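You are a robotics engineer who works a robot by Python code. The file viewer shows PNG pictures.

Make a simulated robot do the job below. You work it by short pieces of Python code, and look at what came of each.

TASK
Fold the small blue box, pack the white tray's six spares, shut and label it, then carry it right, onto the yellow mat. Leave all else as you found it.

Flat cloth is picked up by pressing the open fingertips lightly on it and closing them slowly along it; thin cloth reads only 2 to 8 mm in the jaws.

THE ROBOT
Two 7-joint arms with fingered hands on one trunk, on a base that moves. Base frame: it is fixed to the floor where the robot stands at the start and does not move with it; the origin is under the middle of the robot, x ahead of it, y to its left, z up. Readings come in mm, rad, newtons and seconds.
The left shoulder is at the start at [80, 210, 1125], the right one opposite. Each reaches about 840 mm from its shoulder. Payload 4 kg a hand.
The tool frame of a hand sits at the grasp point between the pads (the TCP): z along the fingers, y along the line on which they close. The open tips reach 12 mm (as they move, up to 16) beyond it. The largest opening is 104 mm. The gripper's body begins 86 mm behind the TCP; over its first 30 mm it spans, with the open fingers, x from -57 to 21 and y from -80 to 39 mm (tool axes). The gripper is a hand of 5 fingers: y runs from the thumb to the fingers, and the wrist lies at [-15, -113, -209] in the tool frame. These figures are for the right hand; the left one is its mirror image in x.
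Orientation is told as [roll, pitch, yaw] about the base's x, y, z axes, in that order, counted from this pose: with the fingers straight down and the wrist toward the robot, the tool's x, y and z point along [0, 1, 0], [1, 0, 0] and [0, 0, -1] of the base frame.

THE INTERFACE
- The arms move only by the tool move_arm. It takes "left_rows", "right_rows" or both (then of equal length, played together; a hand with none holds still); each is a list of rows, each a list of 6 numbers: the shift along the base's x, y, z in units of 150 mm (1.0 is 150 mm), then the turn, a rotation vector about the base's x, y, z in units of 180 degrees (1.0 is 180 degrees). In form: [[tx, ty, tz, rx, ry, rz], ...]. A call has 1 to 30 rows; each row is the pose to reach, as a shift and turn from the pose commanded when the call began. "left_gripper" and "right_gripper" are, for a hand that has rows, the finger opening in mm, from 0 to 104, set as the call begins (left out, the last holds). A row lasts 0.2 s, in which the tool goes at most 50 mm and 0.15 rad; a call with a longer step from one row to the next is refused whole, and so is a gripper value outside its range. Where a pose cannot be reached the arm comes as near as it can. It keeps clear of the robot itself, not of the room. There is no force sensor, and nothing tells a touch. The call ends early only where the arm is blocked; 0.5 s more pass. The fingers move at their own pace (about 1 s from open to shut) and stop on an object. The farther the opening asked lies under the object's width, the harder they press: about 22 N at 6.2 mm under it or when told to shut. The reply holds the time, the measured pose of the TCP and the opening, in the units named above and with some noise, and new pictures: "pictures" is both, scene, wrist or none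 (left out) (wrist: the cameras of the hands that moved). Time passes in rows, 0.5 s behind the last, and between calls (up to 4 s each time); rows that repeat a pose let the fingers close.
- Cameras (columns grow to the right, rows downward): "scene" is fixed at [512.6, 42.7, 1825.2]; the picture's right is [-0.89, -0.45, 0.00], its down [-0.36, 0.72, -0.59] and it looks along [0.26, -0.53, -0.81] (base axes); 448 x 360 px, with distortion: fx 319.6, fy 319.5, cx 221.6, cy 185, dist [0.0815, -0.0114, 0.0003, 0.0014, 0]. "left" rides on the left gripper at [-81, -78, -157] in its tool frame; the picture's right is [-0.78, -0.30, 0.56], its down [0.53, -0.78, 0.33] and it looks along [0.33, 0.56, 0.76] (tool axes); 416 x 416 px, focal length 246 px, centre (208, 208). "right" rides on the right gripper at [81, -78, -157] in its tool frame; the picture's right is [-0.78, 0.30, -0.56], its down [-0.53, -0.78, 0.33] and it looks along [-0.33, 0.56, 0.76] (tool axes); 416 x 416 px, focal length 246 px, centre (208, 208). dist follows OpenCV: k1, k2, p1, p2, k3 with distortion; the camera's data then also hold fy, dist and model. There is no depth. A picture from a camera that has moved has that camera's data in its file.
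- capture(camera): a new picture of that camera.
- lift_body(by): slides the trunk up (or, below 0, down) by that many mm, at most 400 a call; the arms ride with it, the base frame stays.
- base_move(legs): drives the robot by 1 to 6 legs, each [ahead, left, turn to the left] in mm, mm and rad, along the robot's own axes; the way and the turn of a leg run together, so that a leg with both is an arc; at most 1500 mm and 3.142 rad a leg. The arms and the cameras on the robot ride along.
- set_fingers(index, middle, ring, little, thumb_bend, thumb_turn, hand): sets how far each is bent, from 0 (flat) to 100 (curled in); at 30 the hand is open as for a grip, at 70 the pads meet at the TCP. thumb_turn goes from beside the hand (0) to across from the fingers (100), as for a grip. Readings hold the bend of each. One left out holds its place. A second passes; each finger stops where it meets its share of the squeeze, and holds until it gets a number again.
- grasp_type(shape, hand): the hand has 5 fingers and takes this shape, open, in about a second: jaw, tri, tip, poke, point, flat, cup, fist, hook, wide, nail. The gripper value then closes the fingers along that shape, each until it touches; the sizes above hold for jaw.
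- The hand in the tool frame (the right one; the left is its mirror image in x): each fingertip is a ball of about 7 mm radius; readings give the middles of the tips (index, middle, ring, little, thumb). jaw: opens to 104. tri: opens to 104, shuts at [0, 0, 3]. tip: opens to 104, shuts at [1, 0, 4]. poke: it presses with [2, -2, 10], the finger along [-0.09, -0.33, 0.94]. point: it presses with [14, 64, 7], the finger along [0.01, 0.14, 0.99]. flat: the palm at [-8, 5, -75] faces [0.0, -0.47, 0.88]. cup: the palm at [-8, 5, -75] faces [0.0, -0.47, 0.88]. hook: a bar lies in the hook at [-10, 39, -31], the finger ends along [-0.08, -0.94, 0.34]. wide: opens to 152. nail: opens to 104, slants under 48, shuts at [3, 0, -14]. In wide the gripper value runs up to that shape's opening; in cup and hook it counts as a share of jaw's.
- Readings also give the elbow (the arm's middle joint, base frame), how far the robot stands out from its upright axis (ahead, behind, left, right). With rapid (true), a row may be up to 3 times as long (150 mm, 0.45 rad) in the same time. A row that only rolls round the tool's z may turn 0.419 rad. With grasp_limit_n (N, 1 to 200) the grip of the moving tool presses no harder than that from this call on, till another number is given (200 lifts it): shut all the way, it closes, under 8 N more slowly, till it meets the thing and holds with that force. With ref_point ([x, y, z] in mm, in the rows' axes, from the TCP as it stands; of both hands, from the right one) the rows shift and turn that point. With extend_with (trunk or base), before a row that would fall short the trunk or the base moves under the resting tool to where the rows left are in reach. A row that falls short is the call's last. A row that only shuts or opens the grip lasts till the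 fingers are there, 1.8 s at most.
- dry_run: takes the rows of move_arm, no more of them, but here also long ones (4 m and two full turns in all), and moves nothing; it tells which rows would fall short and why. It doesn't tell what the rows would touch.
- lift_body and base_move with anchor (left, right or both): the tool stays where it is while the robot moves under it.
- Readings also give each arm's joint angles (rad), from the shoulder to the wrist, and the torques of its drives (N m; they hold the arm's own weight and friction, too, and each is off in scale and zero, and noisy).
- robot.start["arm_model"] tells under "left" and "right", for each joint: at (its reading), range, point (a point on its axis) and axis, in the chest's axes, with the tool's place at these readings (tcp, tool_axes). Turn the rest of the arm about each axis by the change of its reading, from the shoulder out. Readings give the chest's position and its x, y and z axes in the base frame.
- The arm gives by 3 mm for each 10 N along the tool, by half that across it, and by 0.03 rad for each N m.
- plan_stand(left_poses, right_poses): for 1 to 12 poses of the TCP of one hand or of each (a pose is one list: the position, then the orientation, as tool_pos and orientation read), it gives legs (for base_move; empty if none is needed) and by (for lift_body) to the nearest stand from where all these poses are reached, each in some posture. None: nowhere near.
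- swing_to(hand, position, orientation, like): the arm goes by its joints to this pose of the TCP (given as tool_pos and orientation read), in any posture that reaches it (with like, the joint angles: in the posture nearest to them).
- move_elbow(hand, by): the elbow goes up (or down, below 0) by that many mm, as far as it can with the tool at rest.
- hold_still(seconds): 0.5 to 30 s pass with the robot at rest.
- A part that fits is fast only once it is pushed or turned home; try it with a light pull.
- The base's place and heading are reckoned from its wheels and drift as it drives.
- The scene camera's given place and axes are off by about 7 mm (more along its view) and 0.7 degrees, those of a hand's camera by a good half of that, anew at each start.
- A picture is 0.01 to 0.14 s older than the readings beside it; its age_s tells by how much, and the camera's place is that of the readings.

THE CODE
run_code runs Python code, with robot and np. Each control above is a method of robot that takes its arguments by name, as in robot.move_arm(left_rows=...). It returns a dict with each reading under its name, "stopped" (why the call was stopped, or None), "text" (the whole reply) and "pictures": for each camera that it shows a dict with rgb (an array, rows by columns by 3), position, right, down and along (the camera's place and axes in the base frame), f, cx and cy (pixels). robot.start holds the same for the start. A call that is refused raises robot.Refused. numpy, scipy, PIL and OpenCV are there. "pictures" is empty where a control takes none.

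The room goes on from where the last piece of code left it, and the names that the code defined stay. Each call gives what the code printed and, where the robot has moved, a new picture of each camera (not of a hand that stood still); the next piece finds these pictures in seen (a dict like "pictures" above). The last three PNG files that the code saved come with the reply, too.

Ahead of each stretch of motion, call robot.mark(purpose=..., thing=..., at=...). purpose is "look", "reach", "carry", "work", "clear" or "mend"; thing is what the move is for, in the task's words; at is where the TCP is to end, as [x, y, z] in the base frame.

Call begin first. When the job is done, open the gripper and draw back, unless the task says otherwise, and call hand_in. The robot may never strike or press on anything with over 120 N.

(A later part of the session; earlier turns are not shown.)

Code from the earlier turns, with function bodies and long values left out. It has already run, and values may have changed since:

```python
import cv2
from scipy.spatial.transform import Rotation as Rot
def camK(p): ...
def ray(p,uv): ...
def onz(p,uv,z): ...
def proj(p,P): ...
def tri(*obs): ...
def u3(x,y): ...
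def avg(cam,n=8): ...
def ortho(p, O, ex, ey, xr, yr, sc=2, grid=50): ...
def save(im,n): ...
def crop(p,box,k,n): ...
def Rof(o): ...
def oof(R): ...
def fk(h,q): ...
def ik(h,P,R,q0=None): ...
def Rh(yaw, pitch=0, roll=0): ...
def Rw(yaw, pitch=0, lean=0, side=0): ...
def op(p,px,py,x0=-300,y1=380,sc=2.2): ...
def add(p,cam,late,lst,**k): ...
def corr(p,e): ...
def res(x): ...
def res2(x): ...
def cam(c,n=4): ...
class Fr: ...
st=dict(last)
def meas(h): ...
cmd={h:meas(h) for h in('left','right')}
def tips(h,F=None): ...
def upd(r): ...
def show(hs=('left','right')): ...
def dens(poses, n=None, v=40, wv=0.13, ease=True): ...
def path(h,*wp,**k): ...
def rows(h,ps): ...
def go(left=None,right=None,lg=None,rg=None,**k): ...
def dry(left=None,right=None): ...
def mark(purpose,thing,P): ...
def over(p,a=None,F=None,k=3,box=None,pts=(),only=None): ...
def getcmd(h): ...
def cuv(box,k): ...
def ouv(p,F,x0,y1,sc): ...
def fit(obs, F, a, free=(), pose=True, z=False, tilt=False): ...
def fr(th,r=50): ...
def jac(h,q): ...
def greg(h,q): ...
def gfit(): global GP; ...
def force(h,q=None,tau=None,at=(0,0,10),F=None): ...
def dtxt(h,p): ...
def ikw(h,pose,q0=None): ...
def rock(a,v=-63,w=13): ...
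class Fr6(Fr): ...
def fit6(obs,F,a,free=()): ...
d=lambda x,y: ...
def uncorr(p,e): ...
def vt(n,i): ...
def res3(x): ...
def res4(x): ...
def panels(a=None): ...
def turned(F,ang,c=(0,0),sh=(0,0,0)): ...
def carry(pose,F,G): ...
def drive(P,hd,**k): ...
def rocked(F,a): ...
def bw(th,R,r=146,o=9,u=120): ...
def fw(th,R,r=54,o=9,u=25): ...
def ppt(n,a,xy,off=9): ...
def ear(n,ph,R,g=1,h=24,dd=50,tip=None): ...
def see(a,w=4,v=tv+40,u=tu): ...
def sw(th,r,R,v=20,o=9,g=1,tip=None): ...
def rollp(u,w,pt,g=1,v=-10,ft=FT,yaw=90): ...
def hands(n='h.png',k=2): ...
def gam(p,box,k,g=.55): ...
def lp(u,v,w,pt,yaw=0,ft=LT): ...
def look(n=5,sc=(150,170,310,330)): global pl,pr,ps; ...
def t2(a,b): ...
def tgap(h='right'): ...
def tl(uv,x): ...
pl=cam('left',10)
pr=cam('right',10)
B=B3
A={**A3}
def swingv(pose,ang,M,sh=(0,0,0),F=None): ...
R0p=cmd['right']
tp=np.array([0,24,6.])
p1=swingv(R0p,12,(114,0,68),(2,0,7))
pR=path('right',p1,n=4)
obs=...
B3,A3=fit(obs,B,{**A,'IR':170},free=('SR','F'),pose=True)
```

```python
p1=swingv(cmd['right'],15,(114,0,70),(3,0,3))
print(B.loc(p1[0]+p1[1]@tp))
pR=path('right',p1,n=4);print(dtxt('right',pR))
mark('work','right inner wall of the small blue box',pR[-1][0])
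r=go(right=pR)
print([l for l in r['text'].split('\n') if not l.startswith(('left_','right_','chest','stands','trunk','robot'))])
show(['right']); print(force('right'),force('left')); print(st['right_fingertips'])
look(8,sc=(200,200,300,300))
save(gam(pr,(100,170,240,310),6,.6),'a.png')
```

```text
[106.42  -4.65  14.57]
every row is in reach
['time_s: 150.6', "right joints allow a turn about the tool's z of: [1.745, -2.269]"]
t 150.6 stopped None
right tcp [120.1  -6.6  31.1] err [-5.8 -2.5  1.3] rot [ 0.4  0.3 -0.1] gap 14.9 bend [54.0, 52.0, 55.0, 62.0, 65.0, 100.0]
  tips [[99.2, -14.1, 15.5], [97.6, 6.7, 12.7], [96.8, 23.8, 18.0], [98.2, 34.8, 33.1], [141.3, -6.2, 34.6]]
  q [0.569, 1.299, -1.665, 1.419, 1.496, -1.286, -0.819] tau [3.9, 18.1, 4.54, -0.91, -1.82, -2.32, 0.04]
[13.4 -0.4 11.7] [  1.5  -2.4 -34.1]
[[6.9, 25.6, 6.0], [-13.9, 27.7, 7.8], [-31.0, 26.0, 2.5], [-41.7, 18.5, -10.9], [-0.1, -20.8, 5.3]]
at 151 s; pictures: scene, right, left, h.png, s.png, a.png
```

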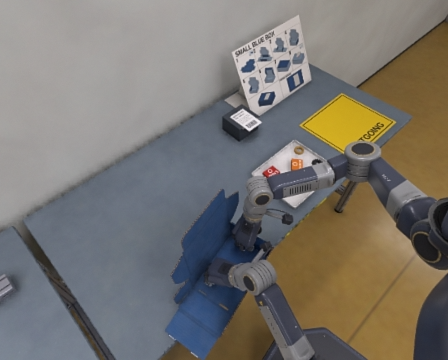

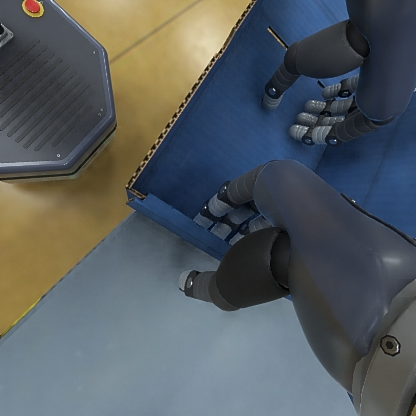

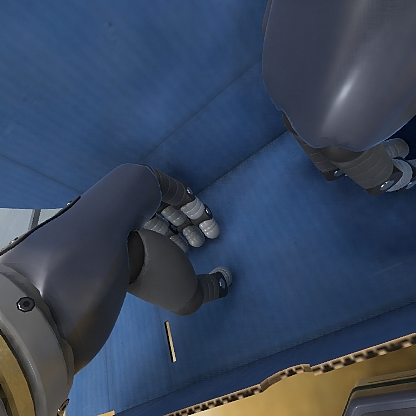

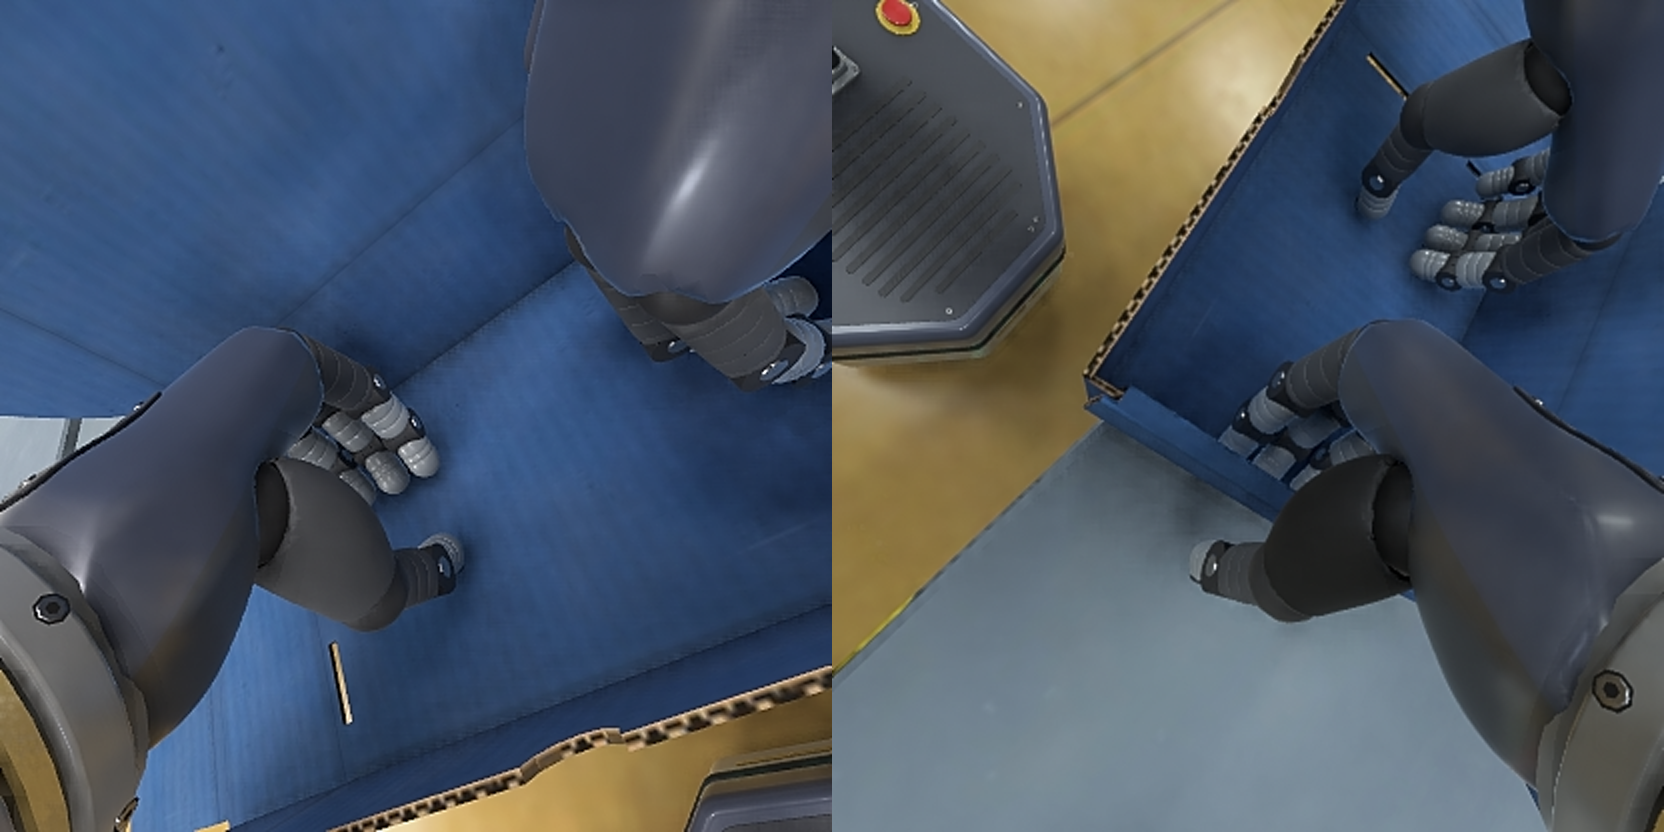

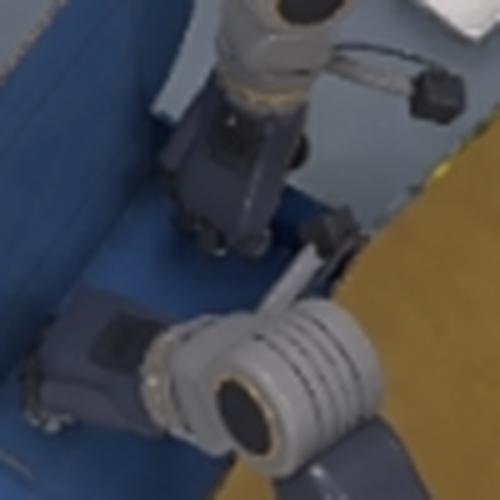

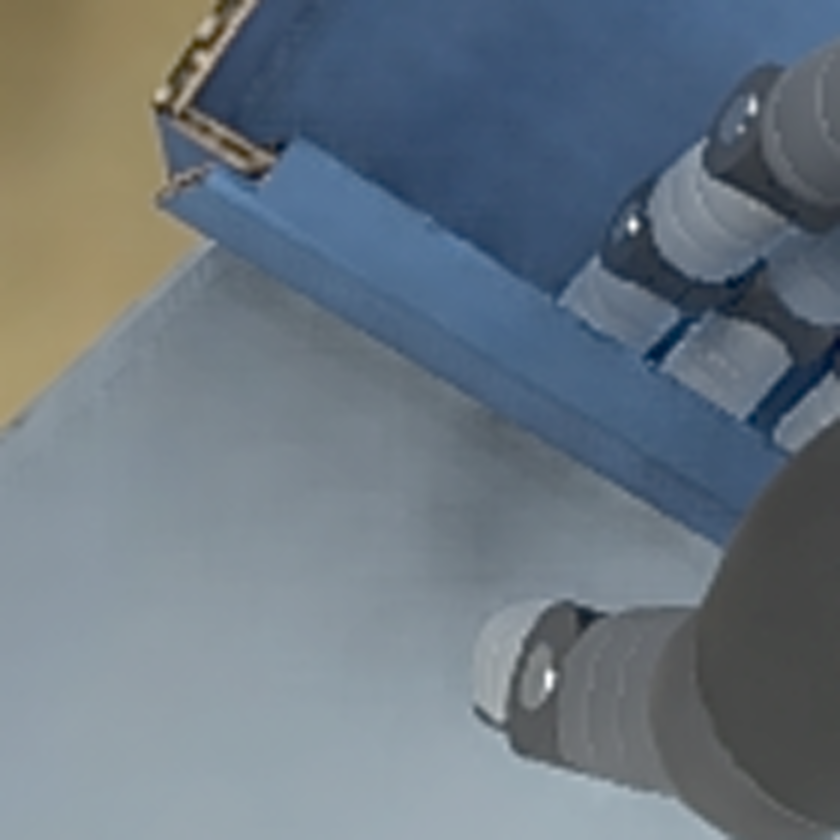

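```python
ps=cam('scene',24)
bx=(232,222,282,267);k=18
im=gam(ps,bx,k,.5).copy(); save(im,'a.png')
for pts,col in(([(107,-54,0),(107,-24,0)],(255,0,0)),([(106,-68,68),(106,68,68)],(255,255,0)),([(107,-68,0),(107,-68,68)],(0,255,0))):
    uv=(proj(ps,np.array([B.P(q) for q in pts]))-bx[:2]+.5)*k-.5; cv2.polylines(im,[uv.astype(np.int32)],False,col,1)
save(im,'c.png')
obs=[(pr,'SR',0,d(1085,407)),(pr,'SR',1,d(1102,397)),(pr,'F',2,d(1085,376)),(pr,'F',(2,3),d(1300,57)),(pr,'F',(0,1),d(1300,110)),(pr,'SR',(0,3),d(1270,522)),(pr,'SR',(1,2),d(1270,512))]
B3,A3=fit(obs,B,{**A,'IR':180},free=('SR','F'),pose=False)
B3,A3=fit(obs,B,{**A,'IR':180},free=('SR','F'),pose=True)
```

```text
shift [ 0.  0. -0.  0.] T [ 27.7 -69.2   0. ] 12.3 {'SR': 87.8, 'F': 83.3} res [ 0.4 -2.9 -0.5  1.5  1.3 -3.6 -1.4 -4.5  2.2  1.8]
shift [ 2.7  1.8 -0.  -0.6] T [ 30. -67.   0.] 11.7 {'SR': 89.6, 'F': 82.5} res [-0.3 -0.5  0.7  1.7 -1.2 -1.2 -2.6 -2.4 -0.9  1.3]
at 151 s; pictures: a.png, c.png
```

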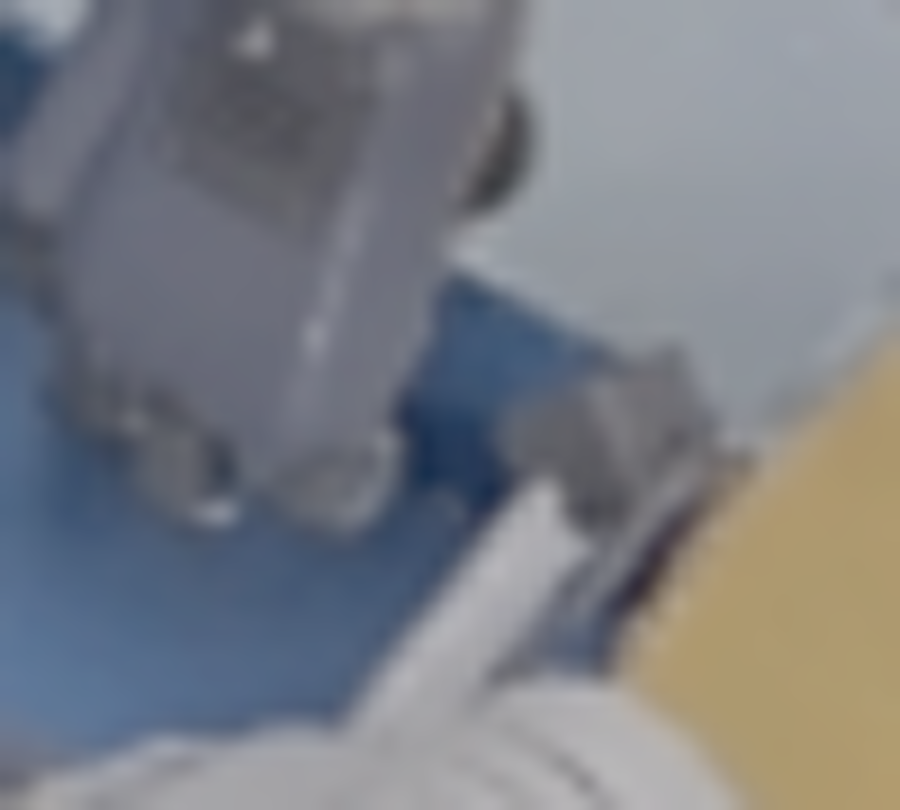

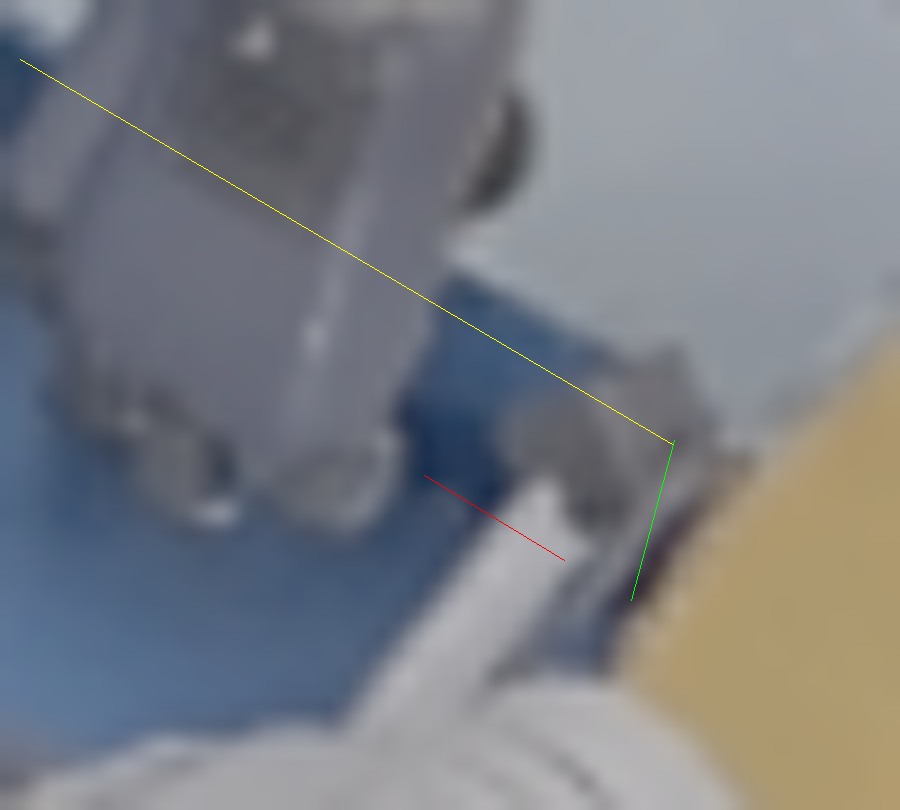

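```python
P_,R_=cmd['right']
pR=path('right',(P_+B.P(4,0,0)-B.O,R_),(P_+B.P(4,0,-7)-B.O,R_),n=3)
mark('work','right inner wall of the small blue box',pR[-1][0])
r=go(right=pR)
show(['right']); print(force('right'),force('left')); print(st['right_fingertips'])
pr=cam('right',8);ps=cam('scene',24)
save(gam(pr,(100,170,240,310),6,.6),'a.png')
save(gam(ps,bx,k,.5),'c.png')
```

```text
t 151.7 stopped None
right tcp [121.   -7.5  27.1] err [-8.9 -3.3  4.3] rot [ 0.7  0.  -0.1] gap 14.0 bend [56.0, 56.0, 56.0, 62.0, 65.0, 100.0]
  tips [[101.9, -14.6, 13.7], [101.5, 4.4, 11.4], [100.9, 22.1, 15.2], [99.0, 33.9, 29.4], [142.2, -7.0, 30.5]]
  q [0.576, 1.288, -1.667, 1.417, 1.491, -1.278, -0.831] tau [5.05, 15.97, 1.5, -2.36, -3.26, -2.97, -0.03]
[18.2  0.6  1.8] [ -0.1  -7.9 -32.4]
[[6.6, 23.0, 4.8], [-12.4, 23.9, 6.7], [-30.1, 22.6, 2.9], [-41.7, 18.5, -10.9], [-0.1, -20.8, 5.3]]
at 152 s; pictures: scene, right, left, a.png, c.png
```

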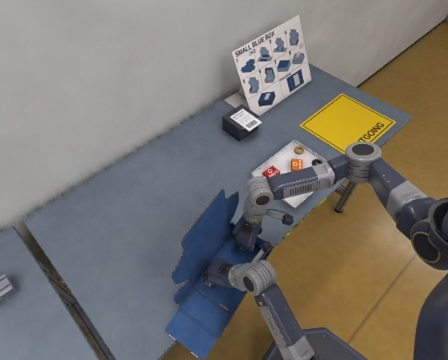

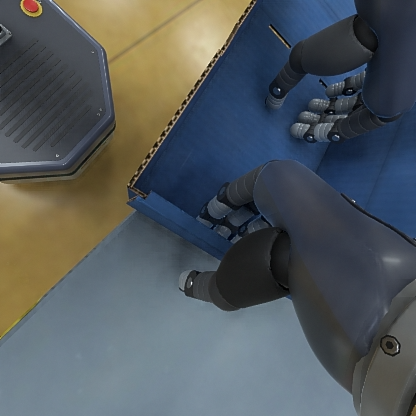

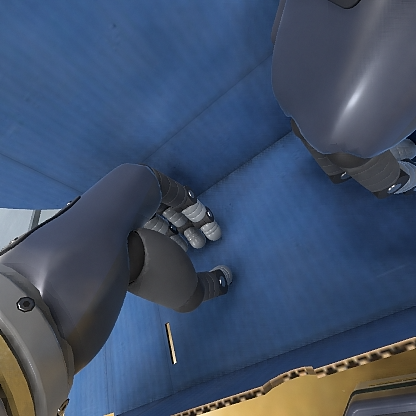

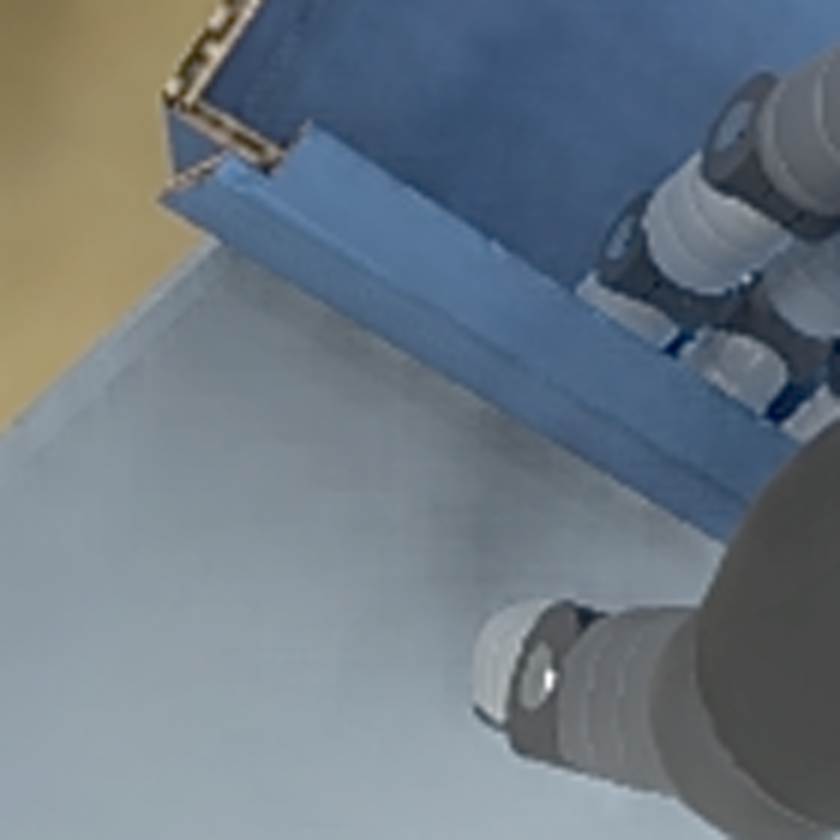

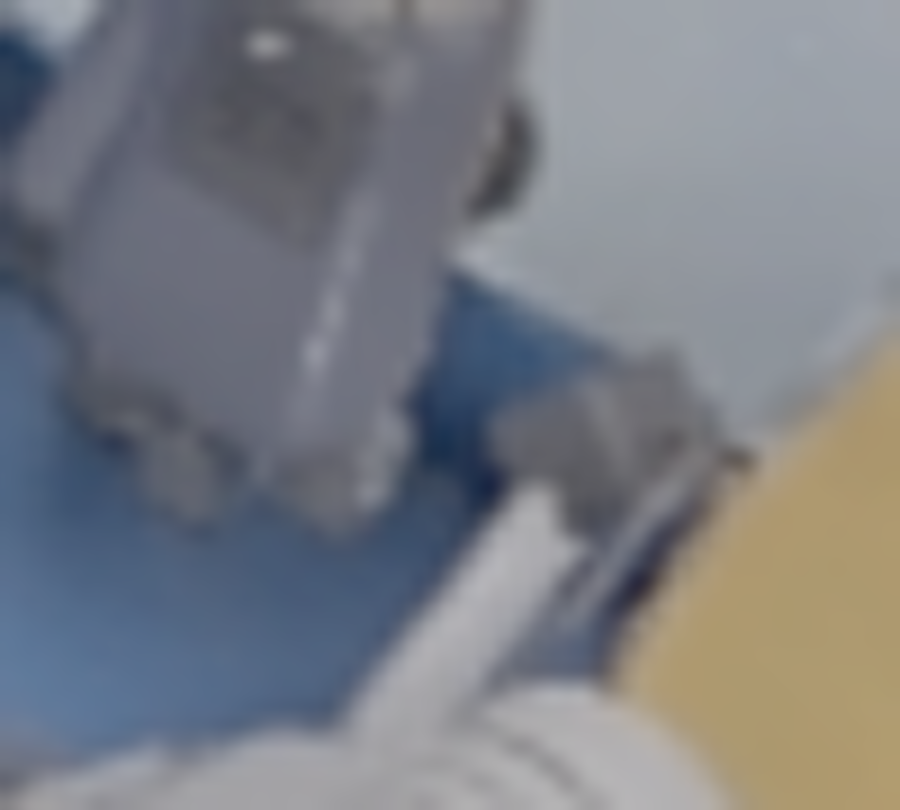

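```python
pR=path('right',B.pose((118,-5,32),(90,16,0)),B.pose((111,-5,42),(90,-2,0)),v=12,wv=.09)
mark('work','right side wall of the small blue box',pR[-1][0])
r=go(right=pR,rg=38)
show(['right']); print(force('right'),force('left')); print(st['right_fingertips'])
look(8,sc=(190,200,290,300))
save(gam(pr,(100,150,240,290),6,.6),'a.png')
```

```text
t 154.2 stopped None
right tcp [112.1  -5.9  42.7] err [ 1.1 -0.9  0.7] rot [-0.4  0.1  0.2] gap 38.3 bend [55.0, 55.0, 55.0, 55.0, 55.0, 100.0]
  tips [[85.9, -12.5, 39.5], [86.1, 3.7, 39.7], [85.3, 21.3, 43.4], [83.1, 36.3, 55.8], [139.6, -5.5, 39.0]]
  q [0.784, 1.122, -1.513, 1.391, 1.731, -1.236, -1.162] tau [0.28, 12.54, 5.82, 0.79, 0.56, 0.43, 0.06]
[3.1 1.6 3.5] [  2.7  -3.7 -33.9]
[[6.5, 26.2, 3.9], [-9.7, 25.9, 3.7], [-27.3, 26.7, 0.0], [-42.3, 29.2, -12.3], [-0.4, -27.6, 3.0]]
at 154 s; pictures: scene, right, left, h.png, s.png, a.png
```

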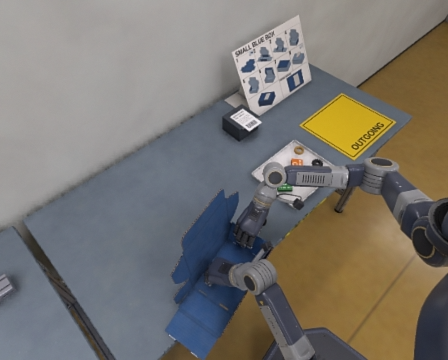

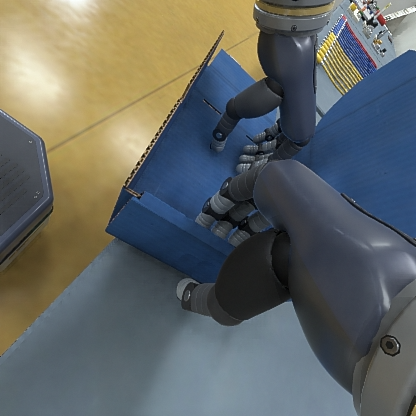

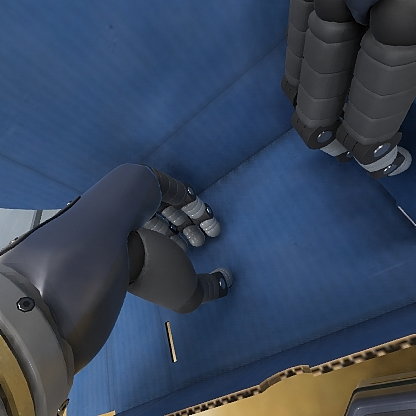

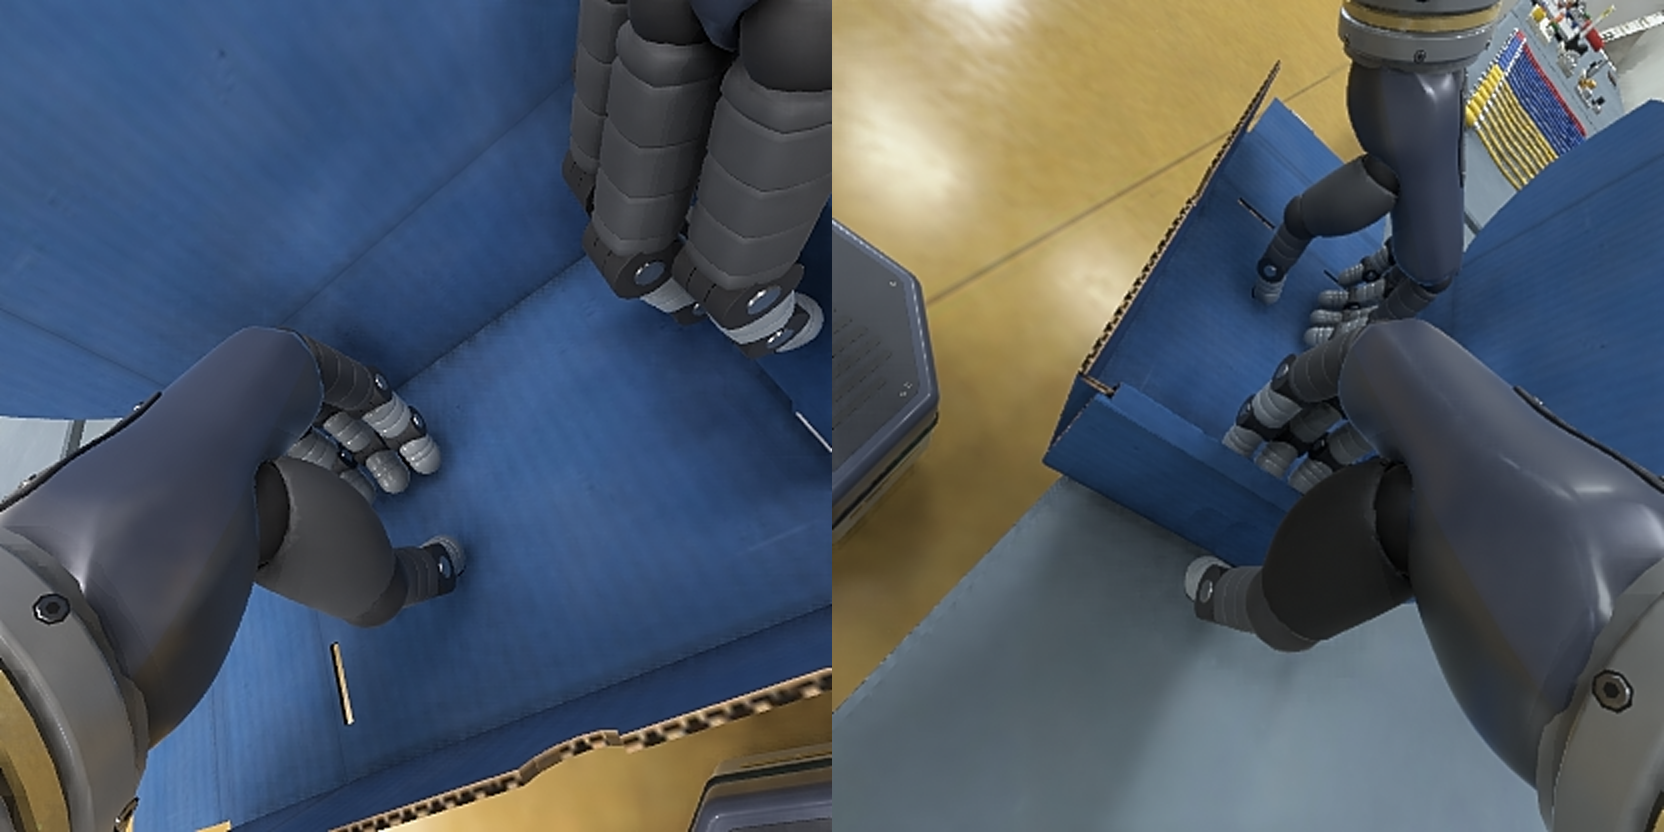

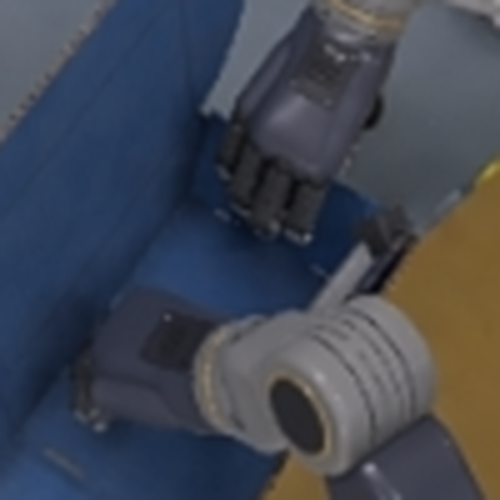

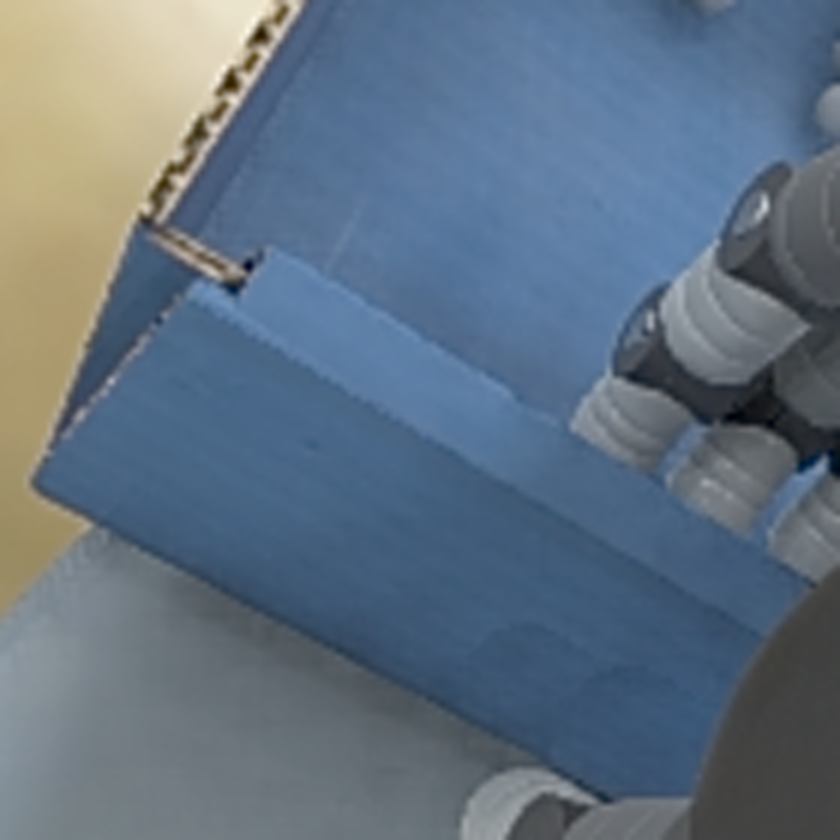

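```python
F38=np.array([0,26,3.7])
pR=path('right',rollp(92,30,8,v=-5,ft=F38),rollp(104,26,15,v=-5,ft=F38),rollp(113,24,15,v=-5,ft=F38),v=7,wv=.08)
print(len(pR),dtxt('right',pR))
mark('mend','right inner wall of the small blue box',pR[-1][0])
go(right=pR)
show(['right']); print(force('right'),force('left')); print(st['right_fingertips'])
pr=cam('right',8);ps=cam('scene',24)
save(gam(pr,(100,160,240,300),6,.6),'a.png')
save(gam(ps,bx,k,.5),'c.png')
```

```text
6 every row is in reach
t 156.0 stopped None
right tcp [128.2  -6.8  37.3] err [-8.9 -1.8  3. ] rot [ 0.8 -0.3  0.3] gap 40.9 bend [52.0, 53.0, 53.0, 55.0, 55.0, 100.0]
  tips [[100.3, -13.1, 26.0], [100.5, 4.1, 25.7], [100.0, 20.4, 30.0], [96.7, 35.3, 42.3], [156.1, -6.1, 41.2]]
  q [0.698, 1.248, -1.609, 1.435, 1.581, -1.251, -0.963] tau [4.81, 14.45, 1.18, -2.41, -3.17, -2.4, -0.04]
[17.1 -0.2 -3.6] [ -0.1  -1.4 -34. ]
[[6.2, 29.8, 4.1], [-11.0, 29.7, 4.5], [-27.3, 29.0, 0.3], [-42.3, 29.2, -12.3], [-0.6, -28.0, 3.1]]
at 156 s; pictures: scene, right, a.png, c.png
```

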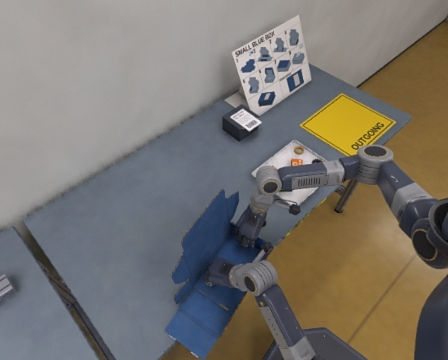

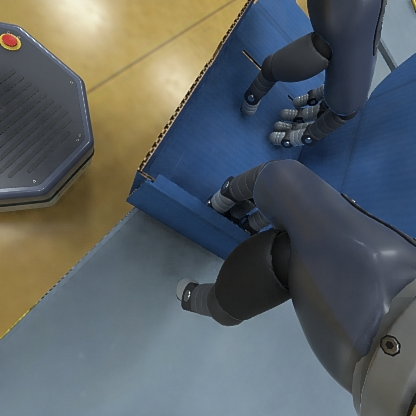

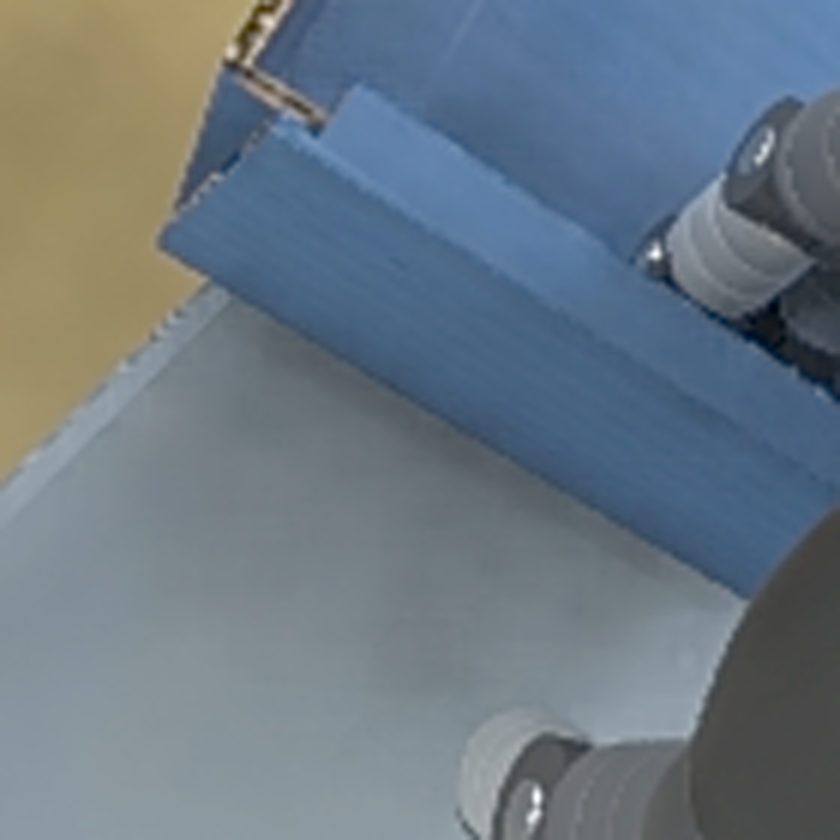

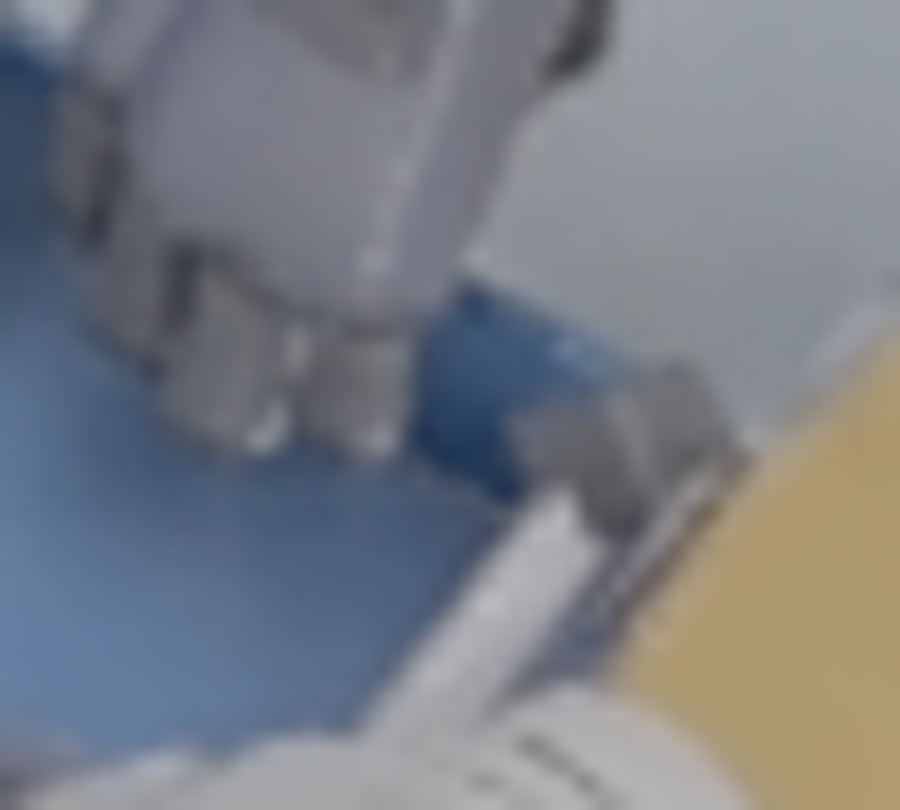

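```python
pR=path('right',rollp(118,22,15,v=-5,ft=F38),rollp(118,5,15,v=-5,ft=F38),v=5)
mark('work','right inner wall of the small blue box',pR[-1][0])
go(right=pR)
show(['right']); print(force('right'),force('left')); print(st['right_fingertips'])
pr=cam('right',8);ps=cam('scene',24)
save(gam(pr,(100,160,240,300),6,.6),'a.png')
save(gam(ps,bx,k,.5),'c.png')
```

```text
t 157.5 stopped None
right tcp [127.2  -5.3  22.9] err [-15.   -0.3   7.6] rot [ 1.7 -0.5  0.5] gap 38.9 bend [55.0, 56.0, 56.0, 55.0, 55.0, 100.0]
  tips [[102.6, -12.2, 12.5], [103.3, 4.5, 14.2], [102.4, 21.3, 16.9], [95.6, 36.7, 28.3], [155.1, -4.5, 26.3]]
  q [0.702, 1.227, -1.632, 1.415, 1.588, -1.216, -0.997] tau [7.81, 15.42, -4.46, -5.4, -7.12, -3.98, -0.09]
[ 29.3   1.3 -18.7] [ -3.4  -7.9 -31.5]
[[6.7, 26.4, 4.4], [-10.0, 25.2, 3.0], [-26.8, 25.3, 0.3], [-42.3, 29.2, -12.3], [-0.6, -28.0, 3.1]]
at 157 s; pictures: scene, right, left, a.png, c.png
```

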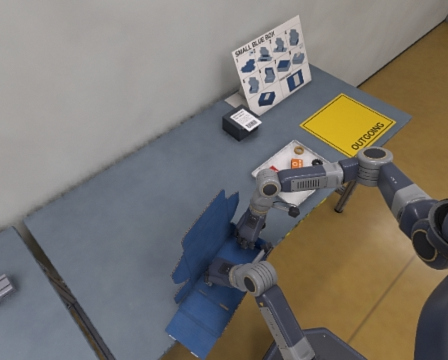

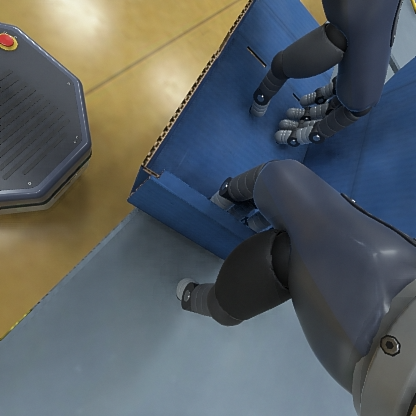

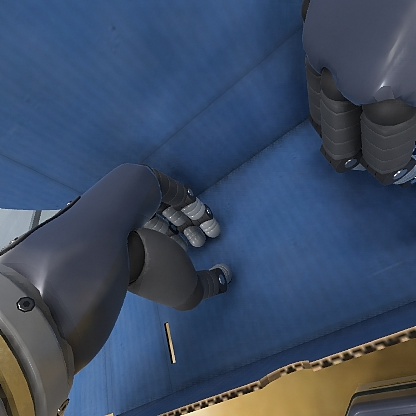

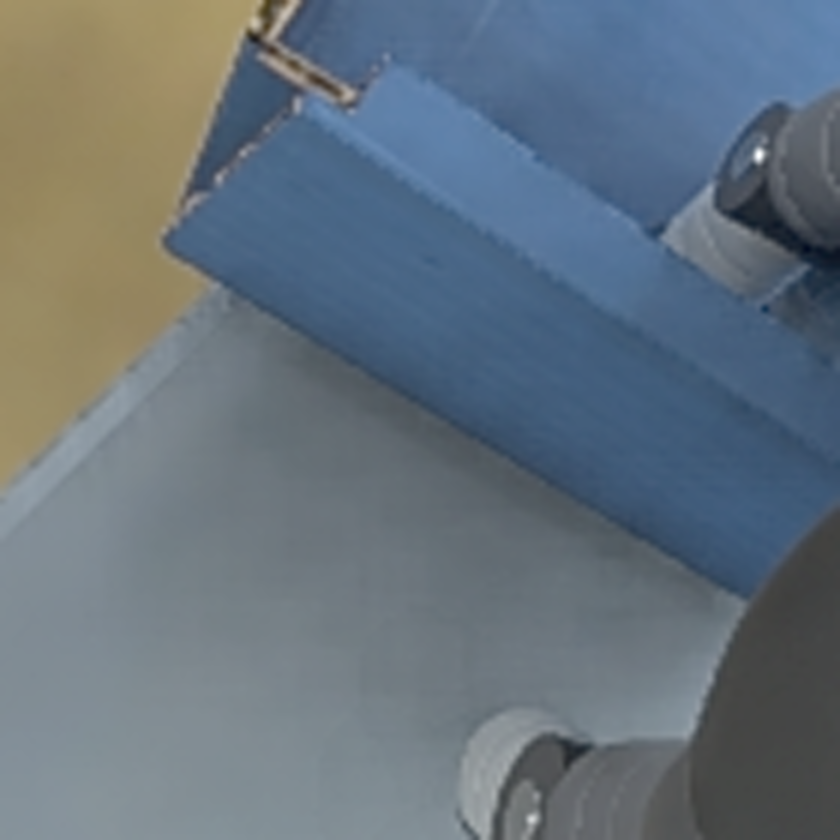

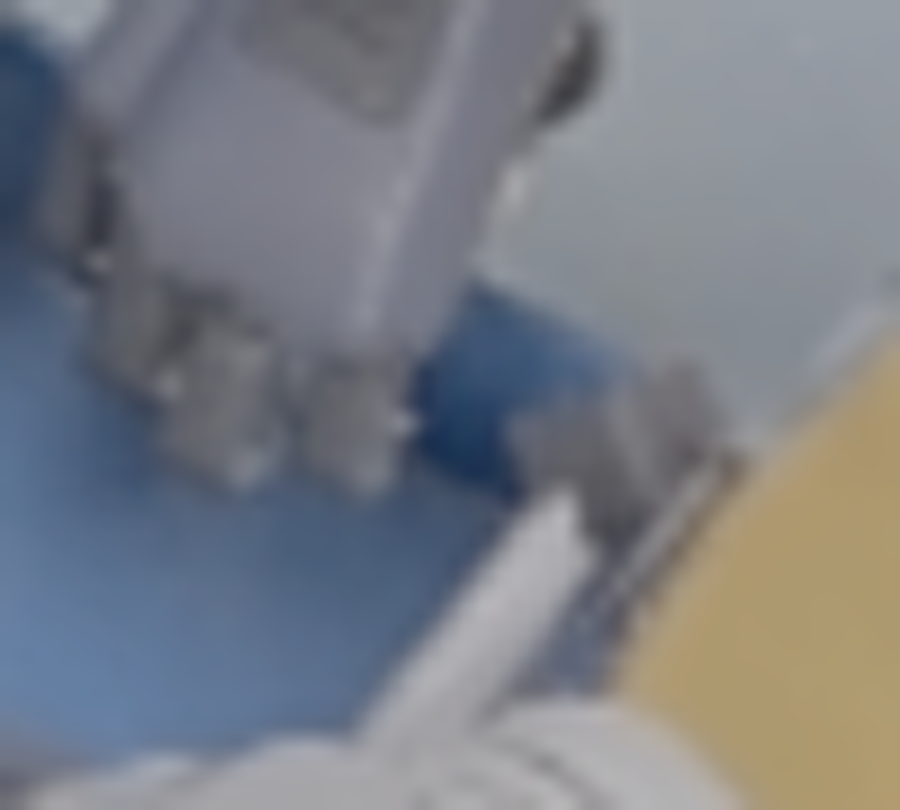

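```python
pR=path('right',rollp(102,9,15,v=-5,ft=F38),rollp(86,14,12,v=-5,ft=F38),v=9)
mark('clear','right inner wall of the small blue box',pR[-1][0])
go(right=pR)
show(['right']); print(force('right'),force('left')); print(st['right_fingertips'])
look(8,sc=None);ps=cam('scene',24)
save(gam(pr,(100,160,240,300),6,.6),'a.png')
save(gam(ps,bx,k,.5),'c.png')
```

```text
t 158.8 stopped None
right tcp [111.3  -5.7  22.3] err [ 0.6 -0.7 -0.7] rot [-0.1  0.5 -0.1] gap 35.5 bend [59.0, 59.0, 56.0, 55.0, 56.0, 100.0]
  tips [[90.8, -11.7, 14.9], [89.2, 6.2, 14.7], [85.4, 22.5, 16.6], [80.2, 36.7, 27.9], [138.7, -5.4, 24.9]]
  q [0.665, 1.208, -1.614, 1.408, 1.576, -1.213, -0.958] tau [0.1, 12.82, 6.21, 0.13, 0.42, 0.22, 0.03]
[2.3 1.1 5.6] [  1.7  -7.3 -33.2]
[[6.0, 21.6, 3.0], [-11.9, 23.2, 2.7], [-28.2, 26.5, -0.1], [-42.3, 29.2, -12.3], [-0.3, -27.4, 3.2]]
at 159 s; pictures: scene, right, h.png, a.png, c.png
```

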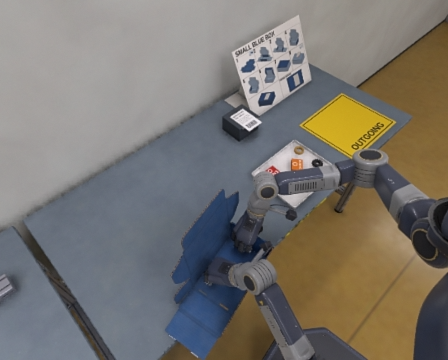

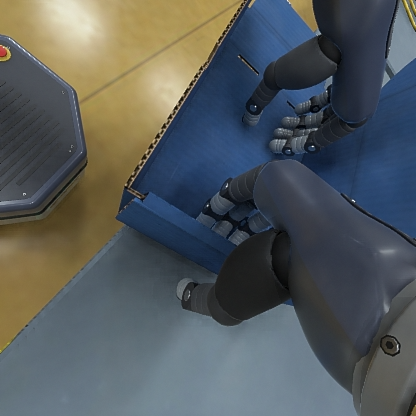

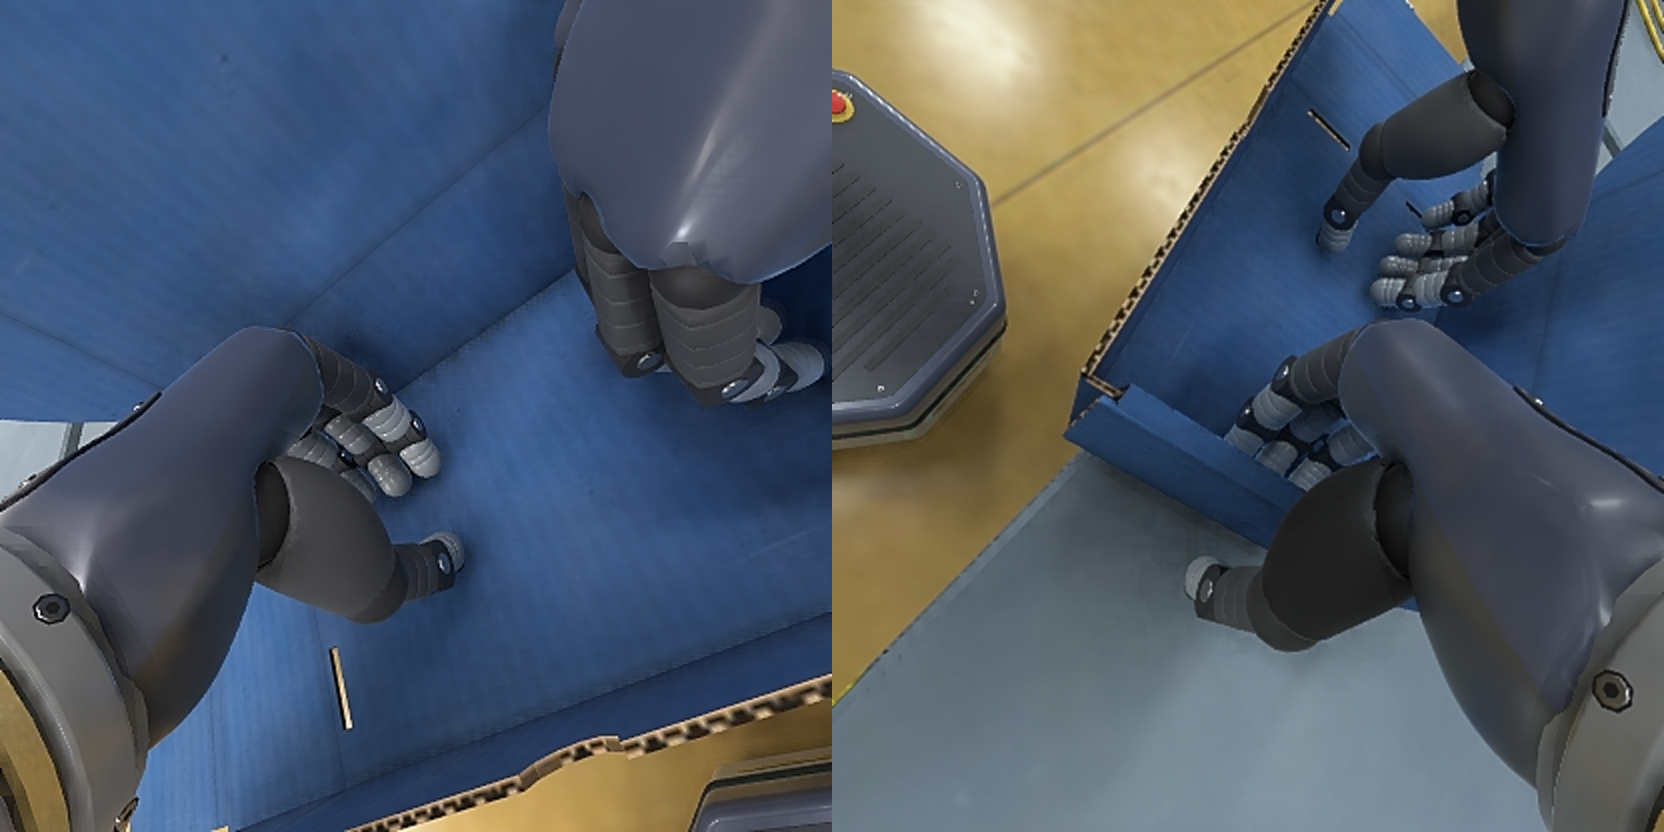

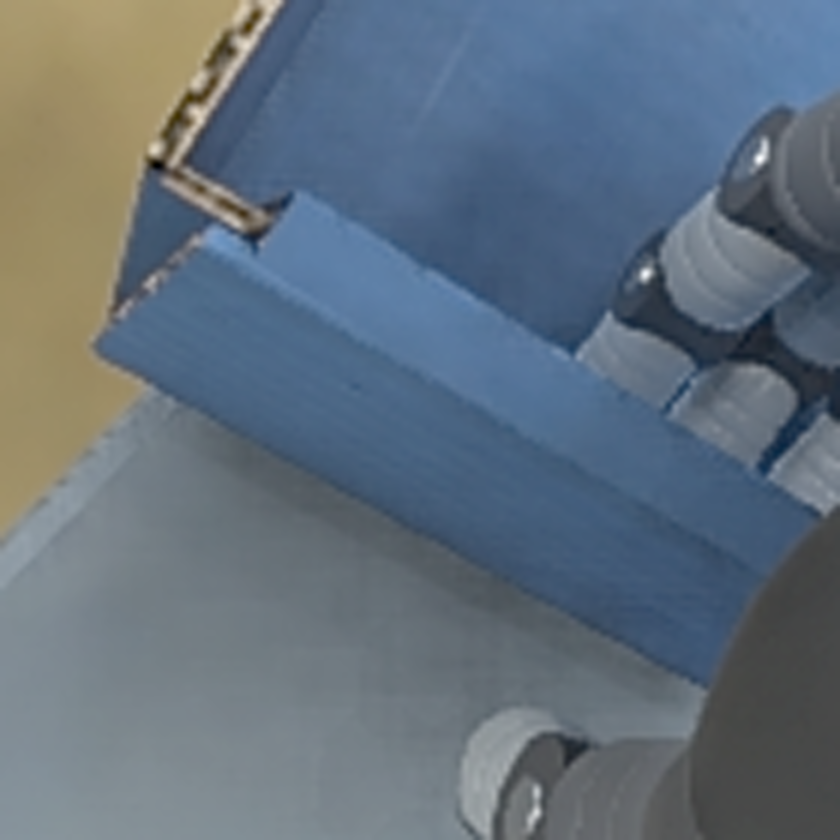

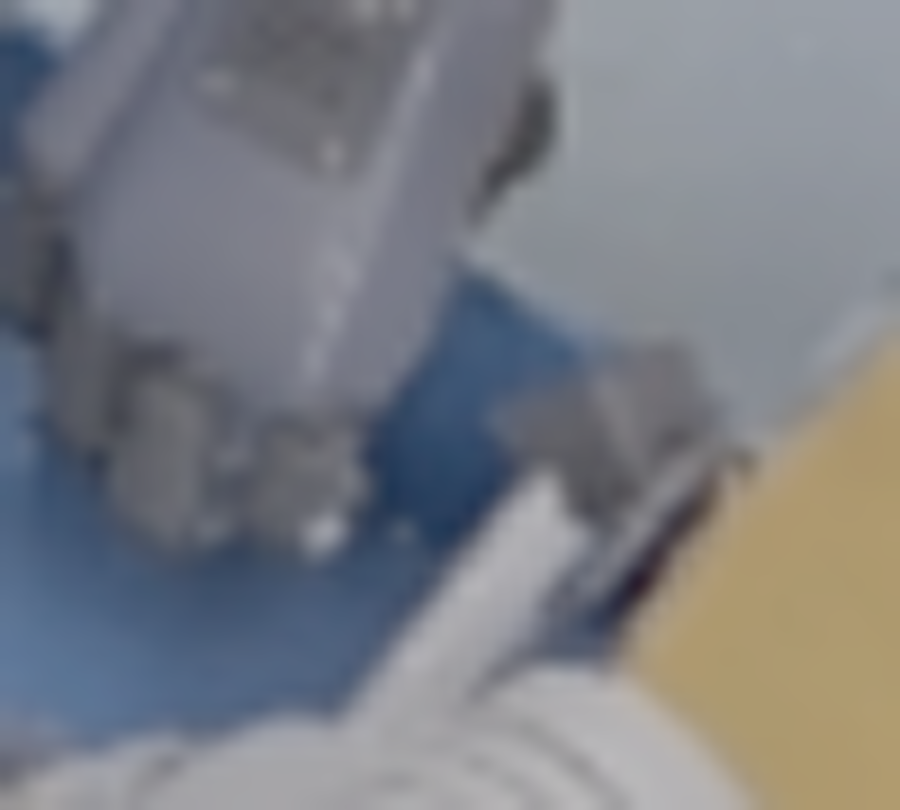

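```python
F22=np.array([0,23,3.])
pR=path('right',rollp(98,20,5,v=4,ft=F22),rollp(107,23,-2,v=10,ft=F22),v=9,wv=.08)
print(len(pR),dtxt('right',pR),B.loc(pR[-1][0]))
mark('mend','right side wall of the small blue box',pR[-1][0])
go(right=pR)
show(['right']); print(force('right'))
go(right=[cmd['right']],rg=0)
show(['right']); print(force('right'),force('left')); print(st['right_fingertips'])
look(8,sc=None)
```

```text
4 every row is in reach [130.09  10.    25.2 ]
t 160.5 stopped None
right tcp [128.2   7.7  24.7] err [-1.9 -2.3 -0.5] rot [-0.1  0.2  0.3] gap 38.3 bend [54.0, 54.0, 54.0, 55.0, 55.0, 100.0]
  tips [[100.8, 1.3, 21.2], [99.8, 19.6, 20.7], [100.3, 35.2, 24.3], [99.2, 49.9, 37.8], [155.8, 8.2, 21.0]]
  q [0.775, 1.112, -1.518, 1.29, 1.761, -1.239, -1.265] tau [1.84, 15.94, 8.18, -0.29, -0.12, 0.59, 0.01]
[8.3 3.8 8.6]
t 163.4 stopped None
right tcp [127.3   8.4  24.9] err [-2.8 -1.6 -0.3] rot [0.1 0.3 0.2] gap 20.8 bend [57.0, 56.0, 56.0, 57.0, 79.0, 100.0]
  tips [[101.3, 1.7, 22.6], [101.2, 19.2, 23.1], [101.1, 37.2, 25.6], [101.8, 50.8, 37.6], [121.4, 8.2, 28.7]]
  q [0.771, 1.11, -1.518, 1.286, 1.763, -1.239, -1.267] tau [2.74, 16.73, 8.0, -0.55, -0.43, 0.09, 0.07]
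[11.   2.4  9.5] [  0.4  -4.7 -33.8]
[[6.6, 25.9, 3.3], [-10.9, 26.0, 2.7], [-28.9, 26.1, 0.1], [-42.4, 25.8, -12.0], [0.2, 6.0, -3.6]]
at 163 s; pictures: scene, right, h.png
```

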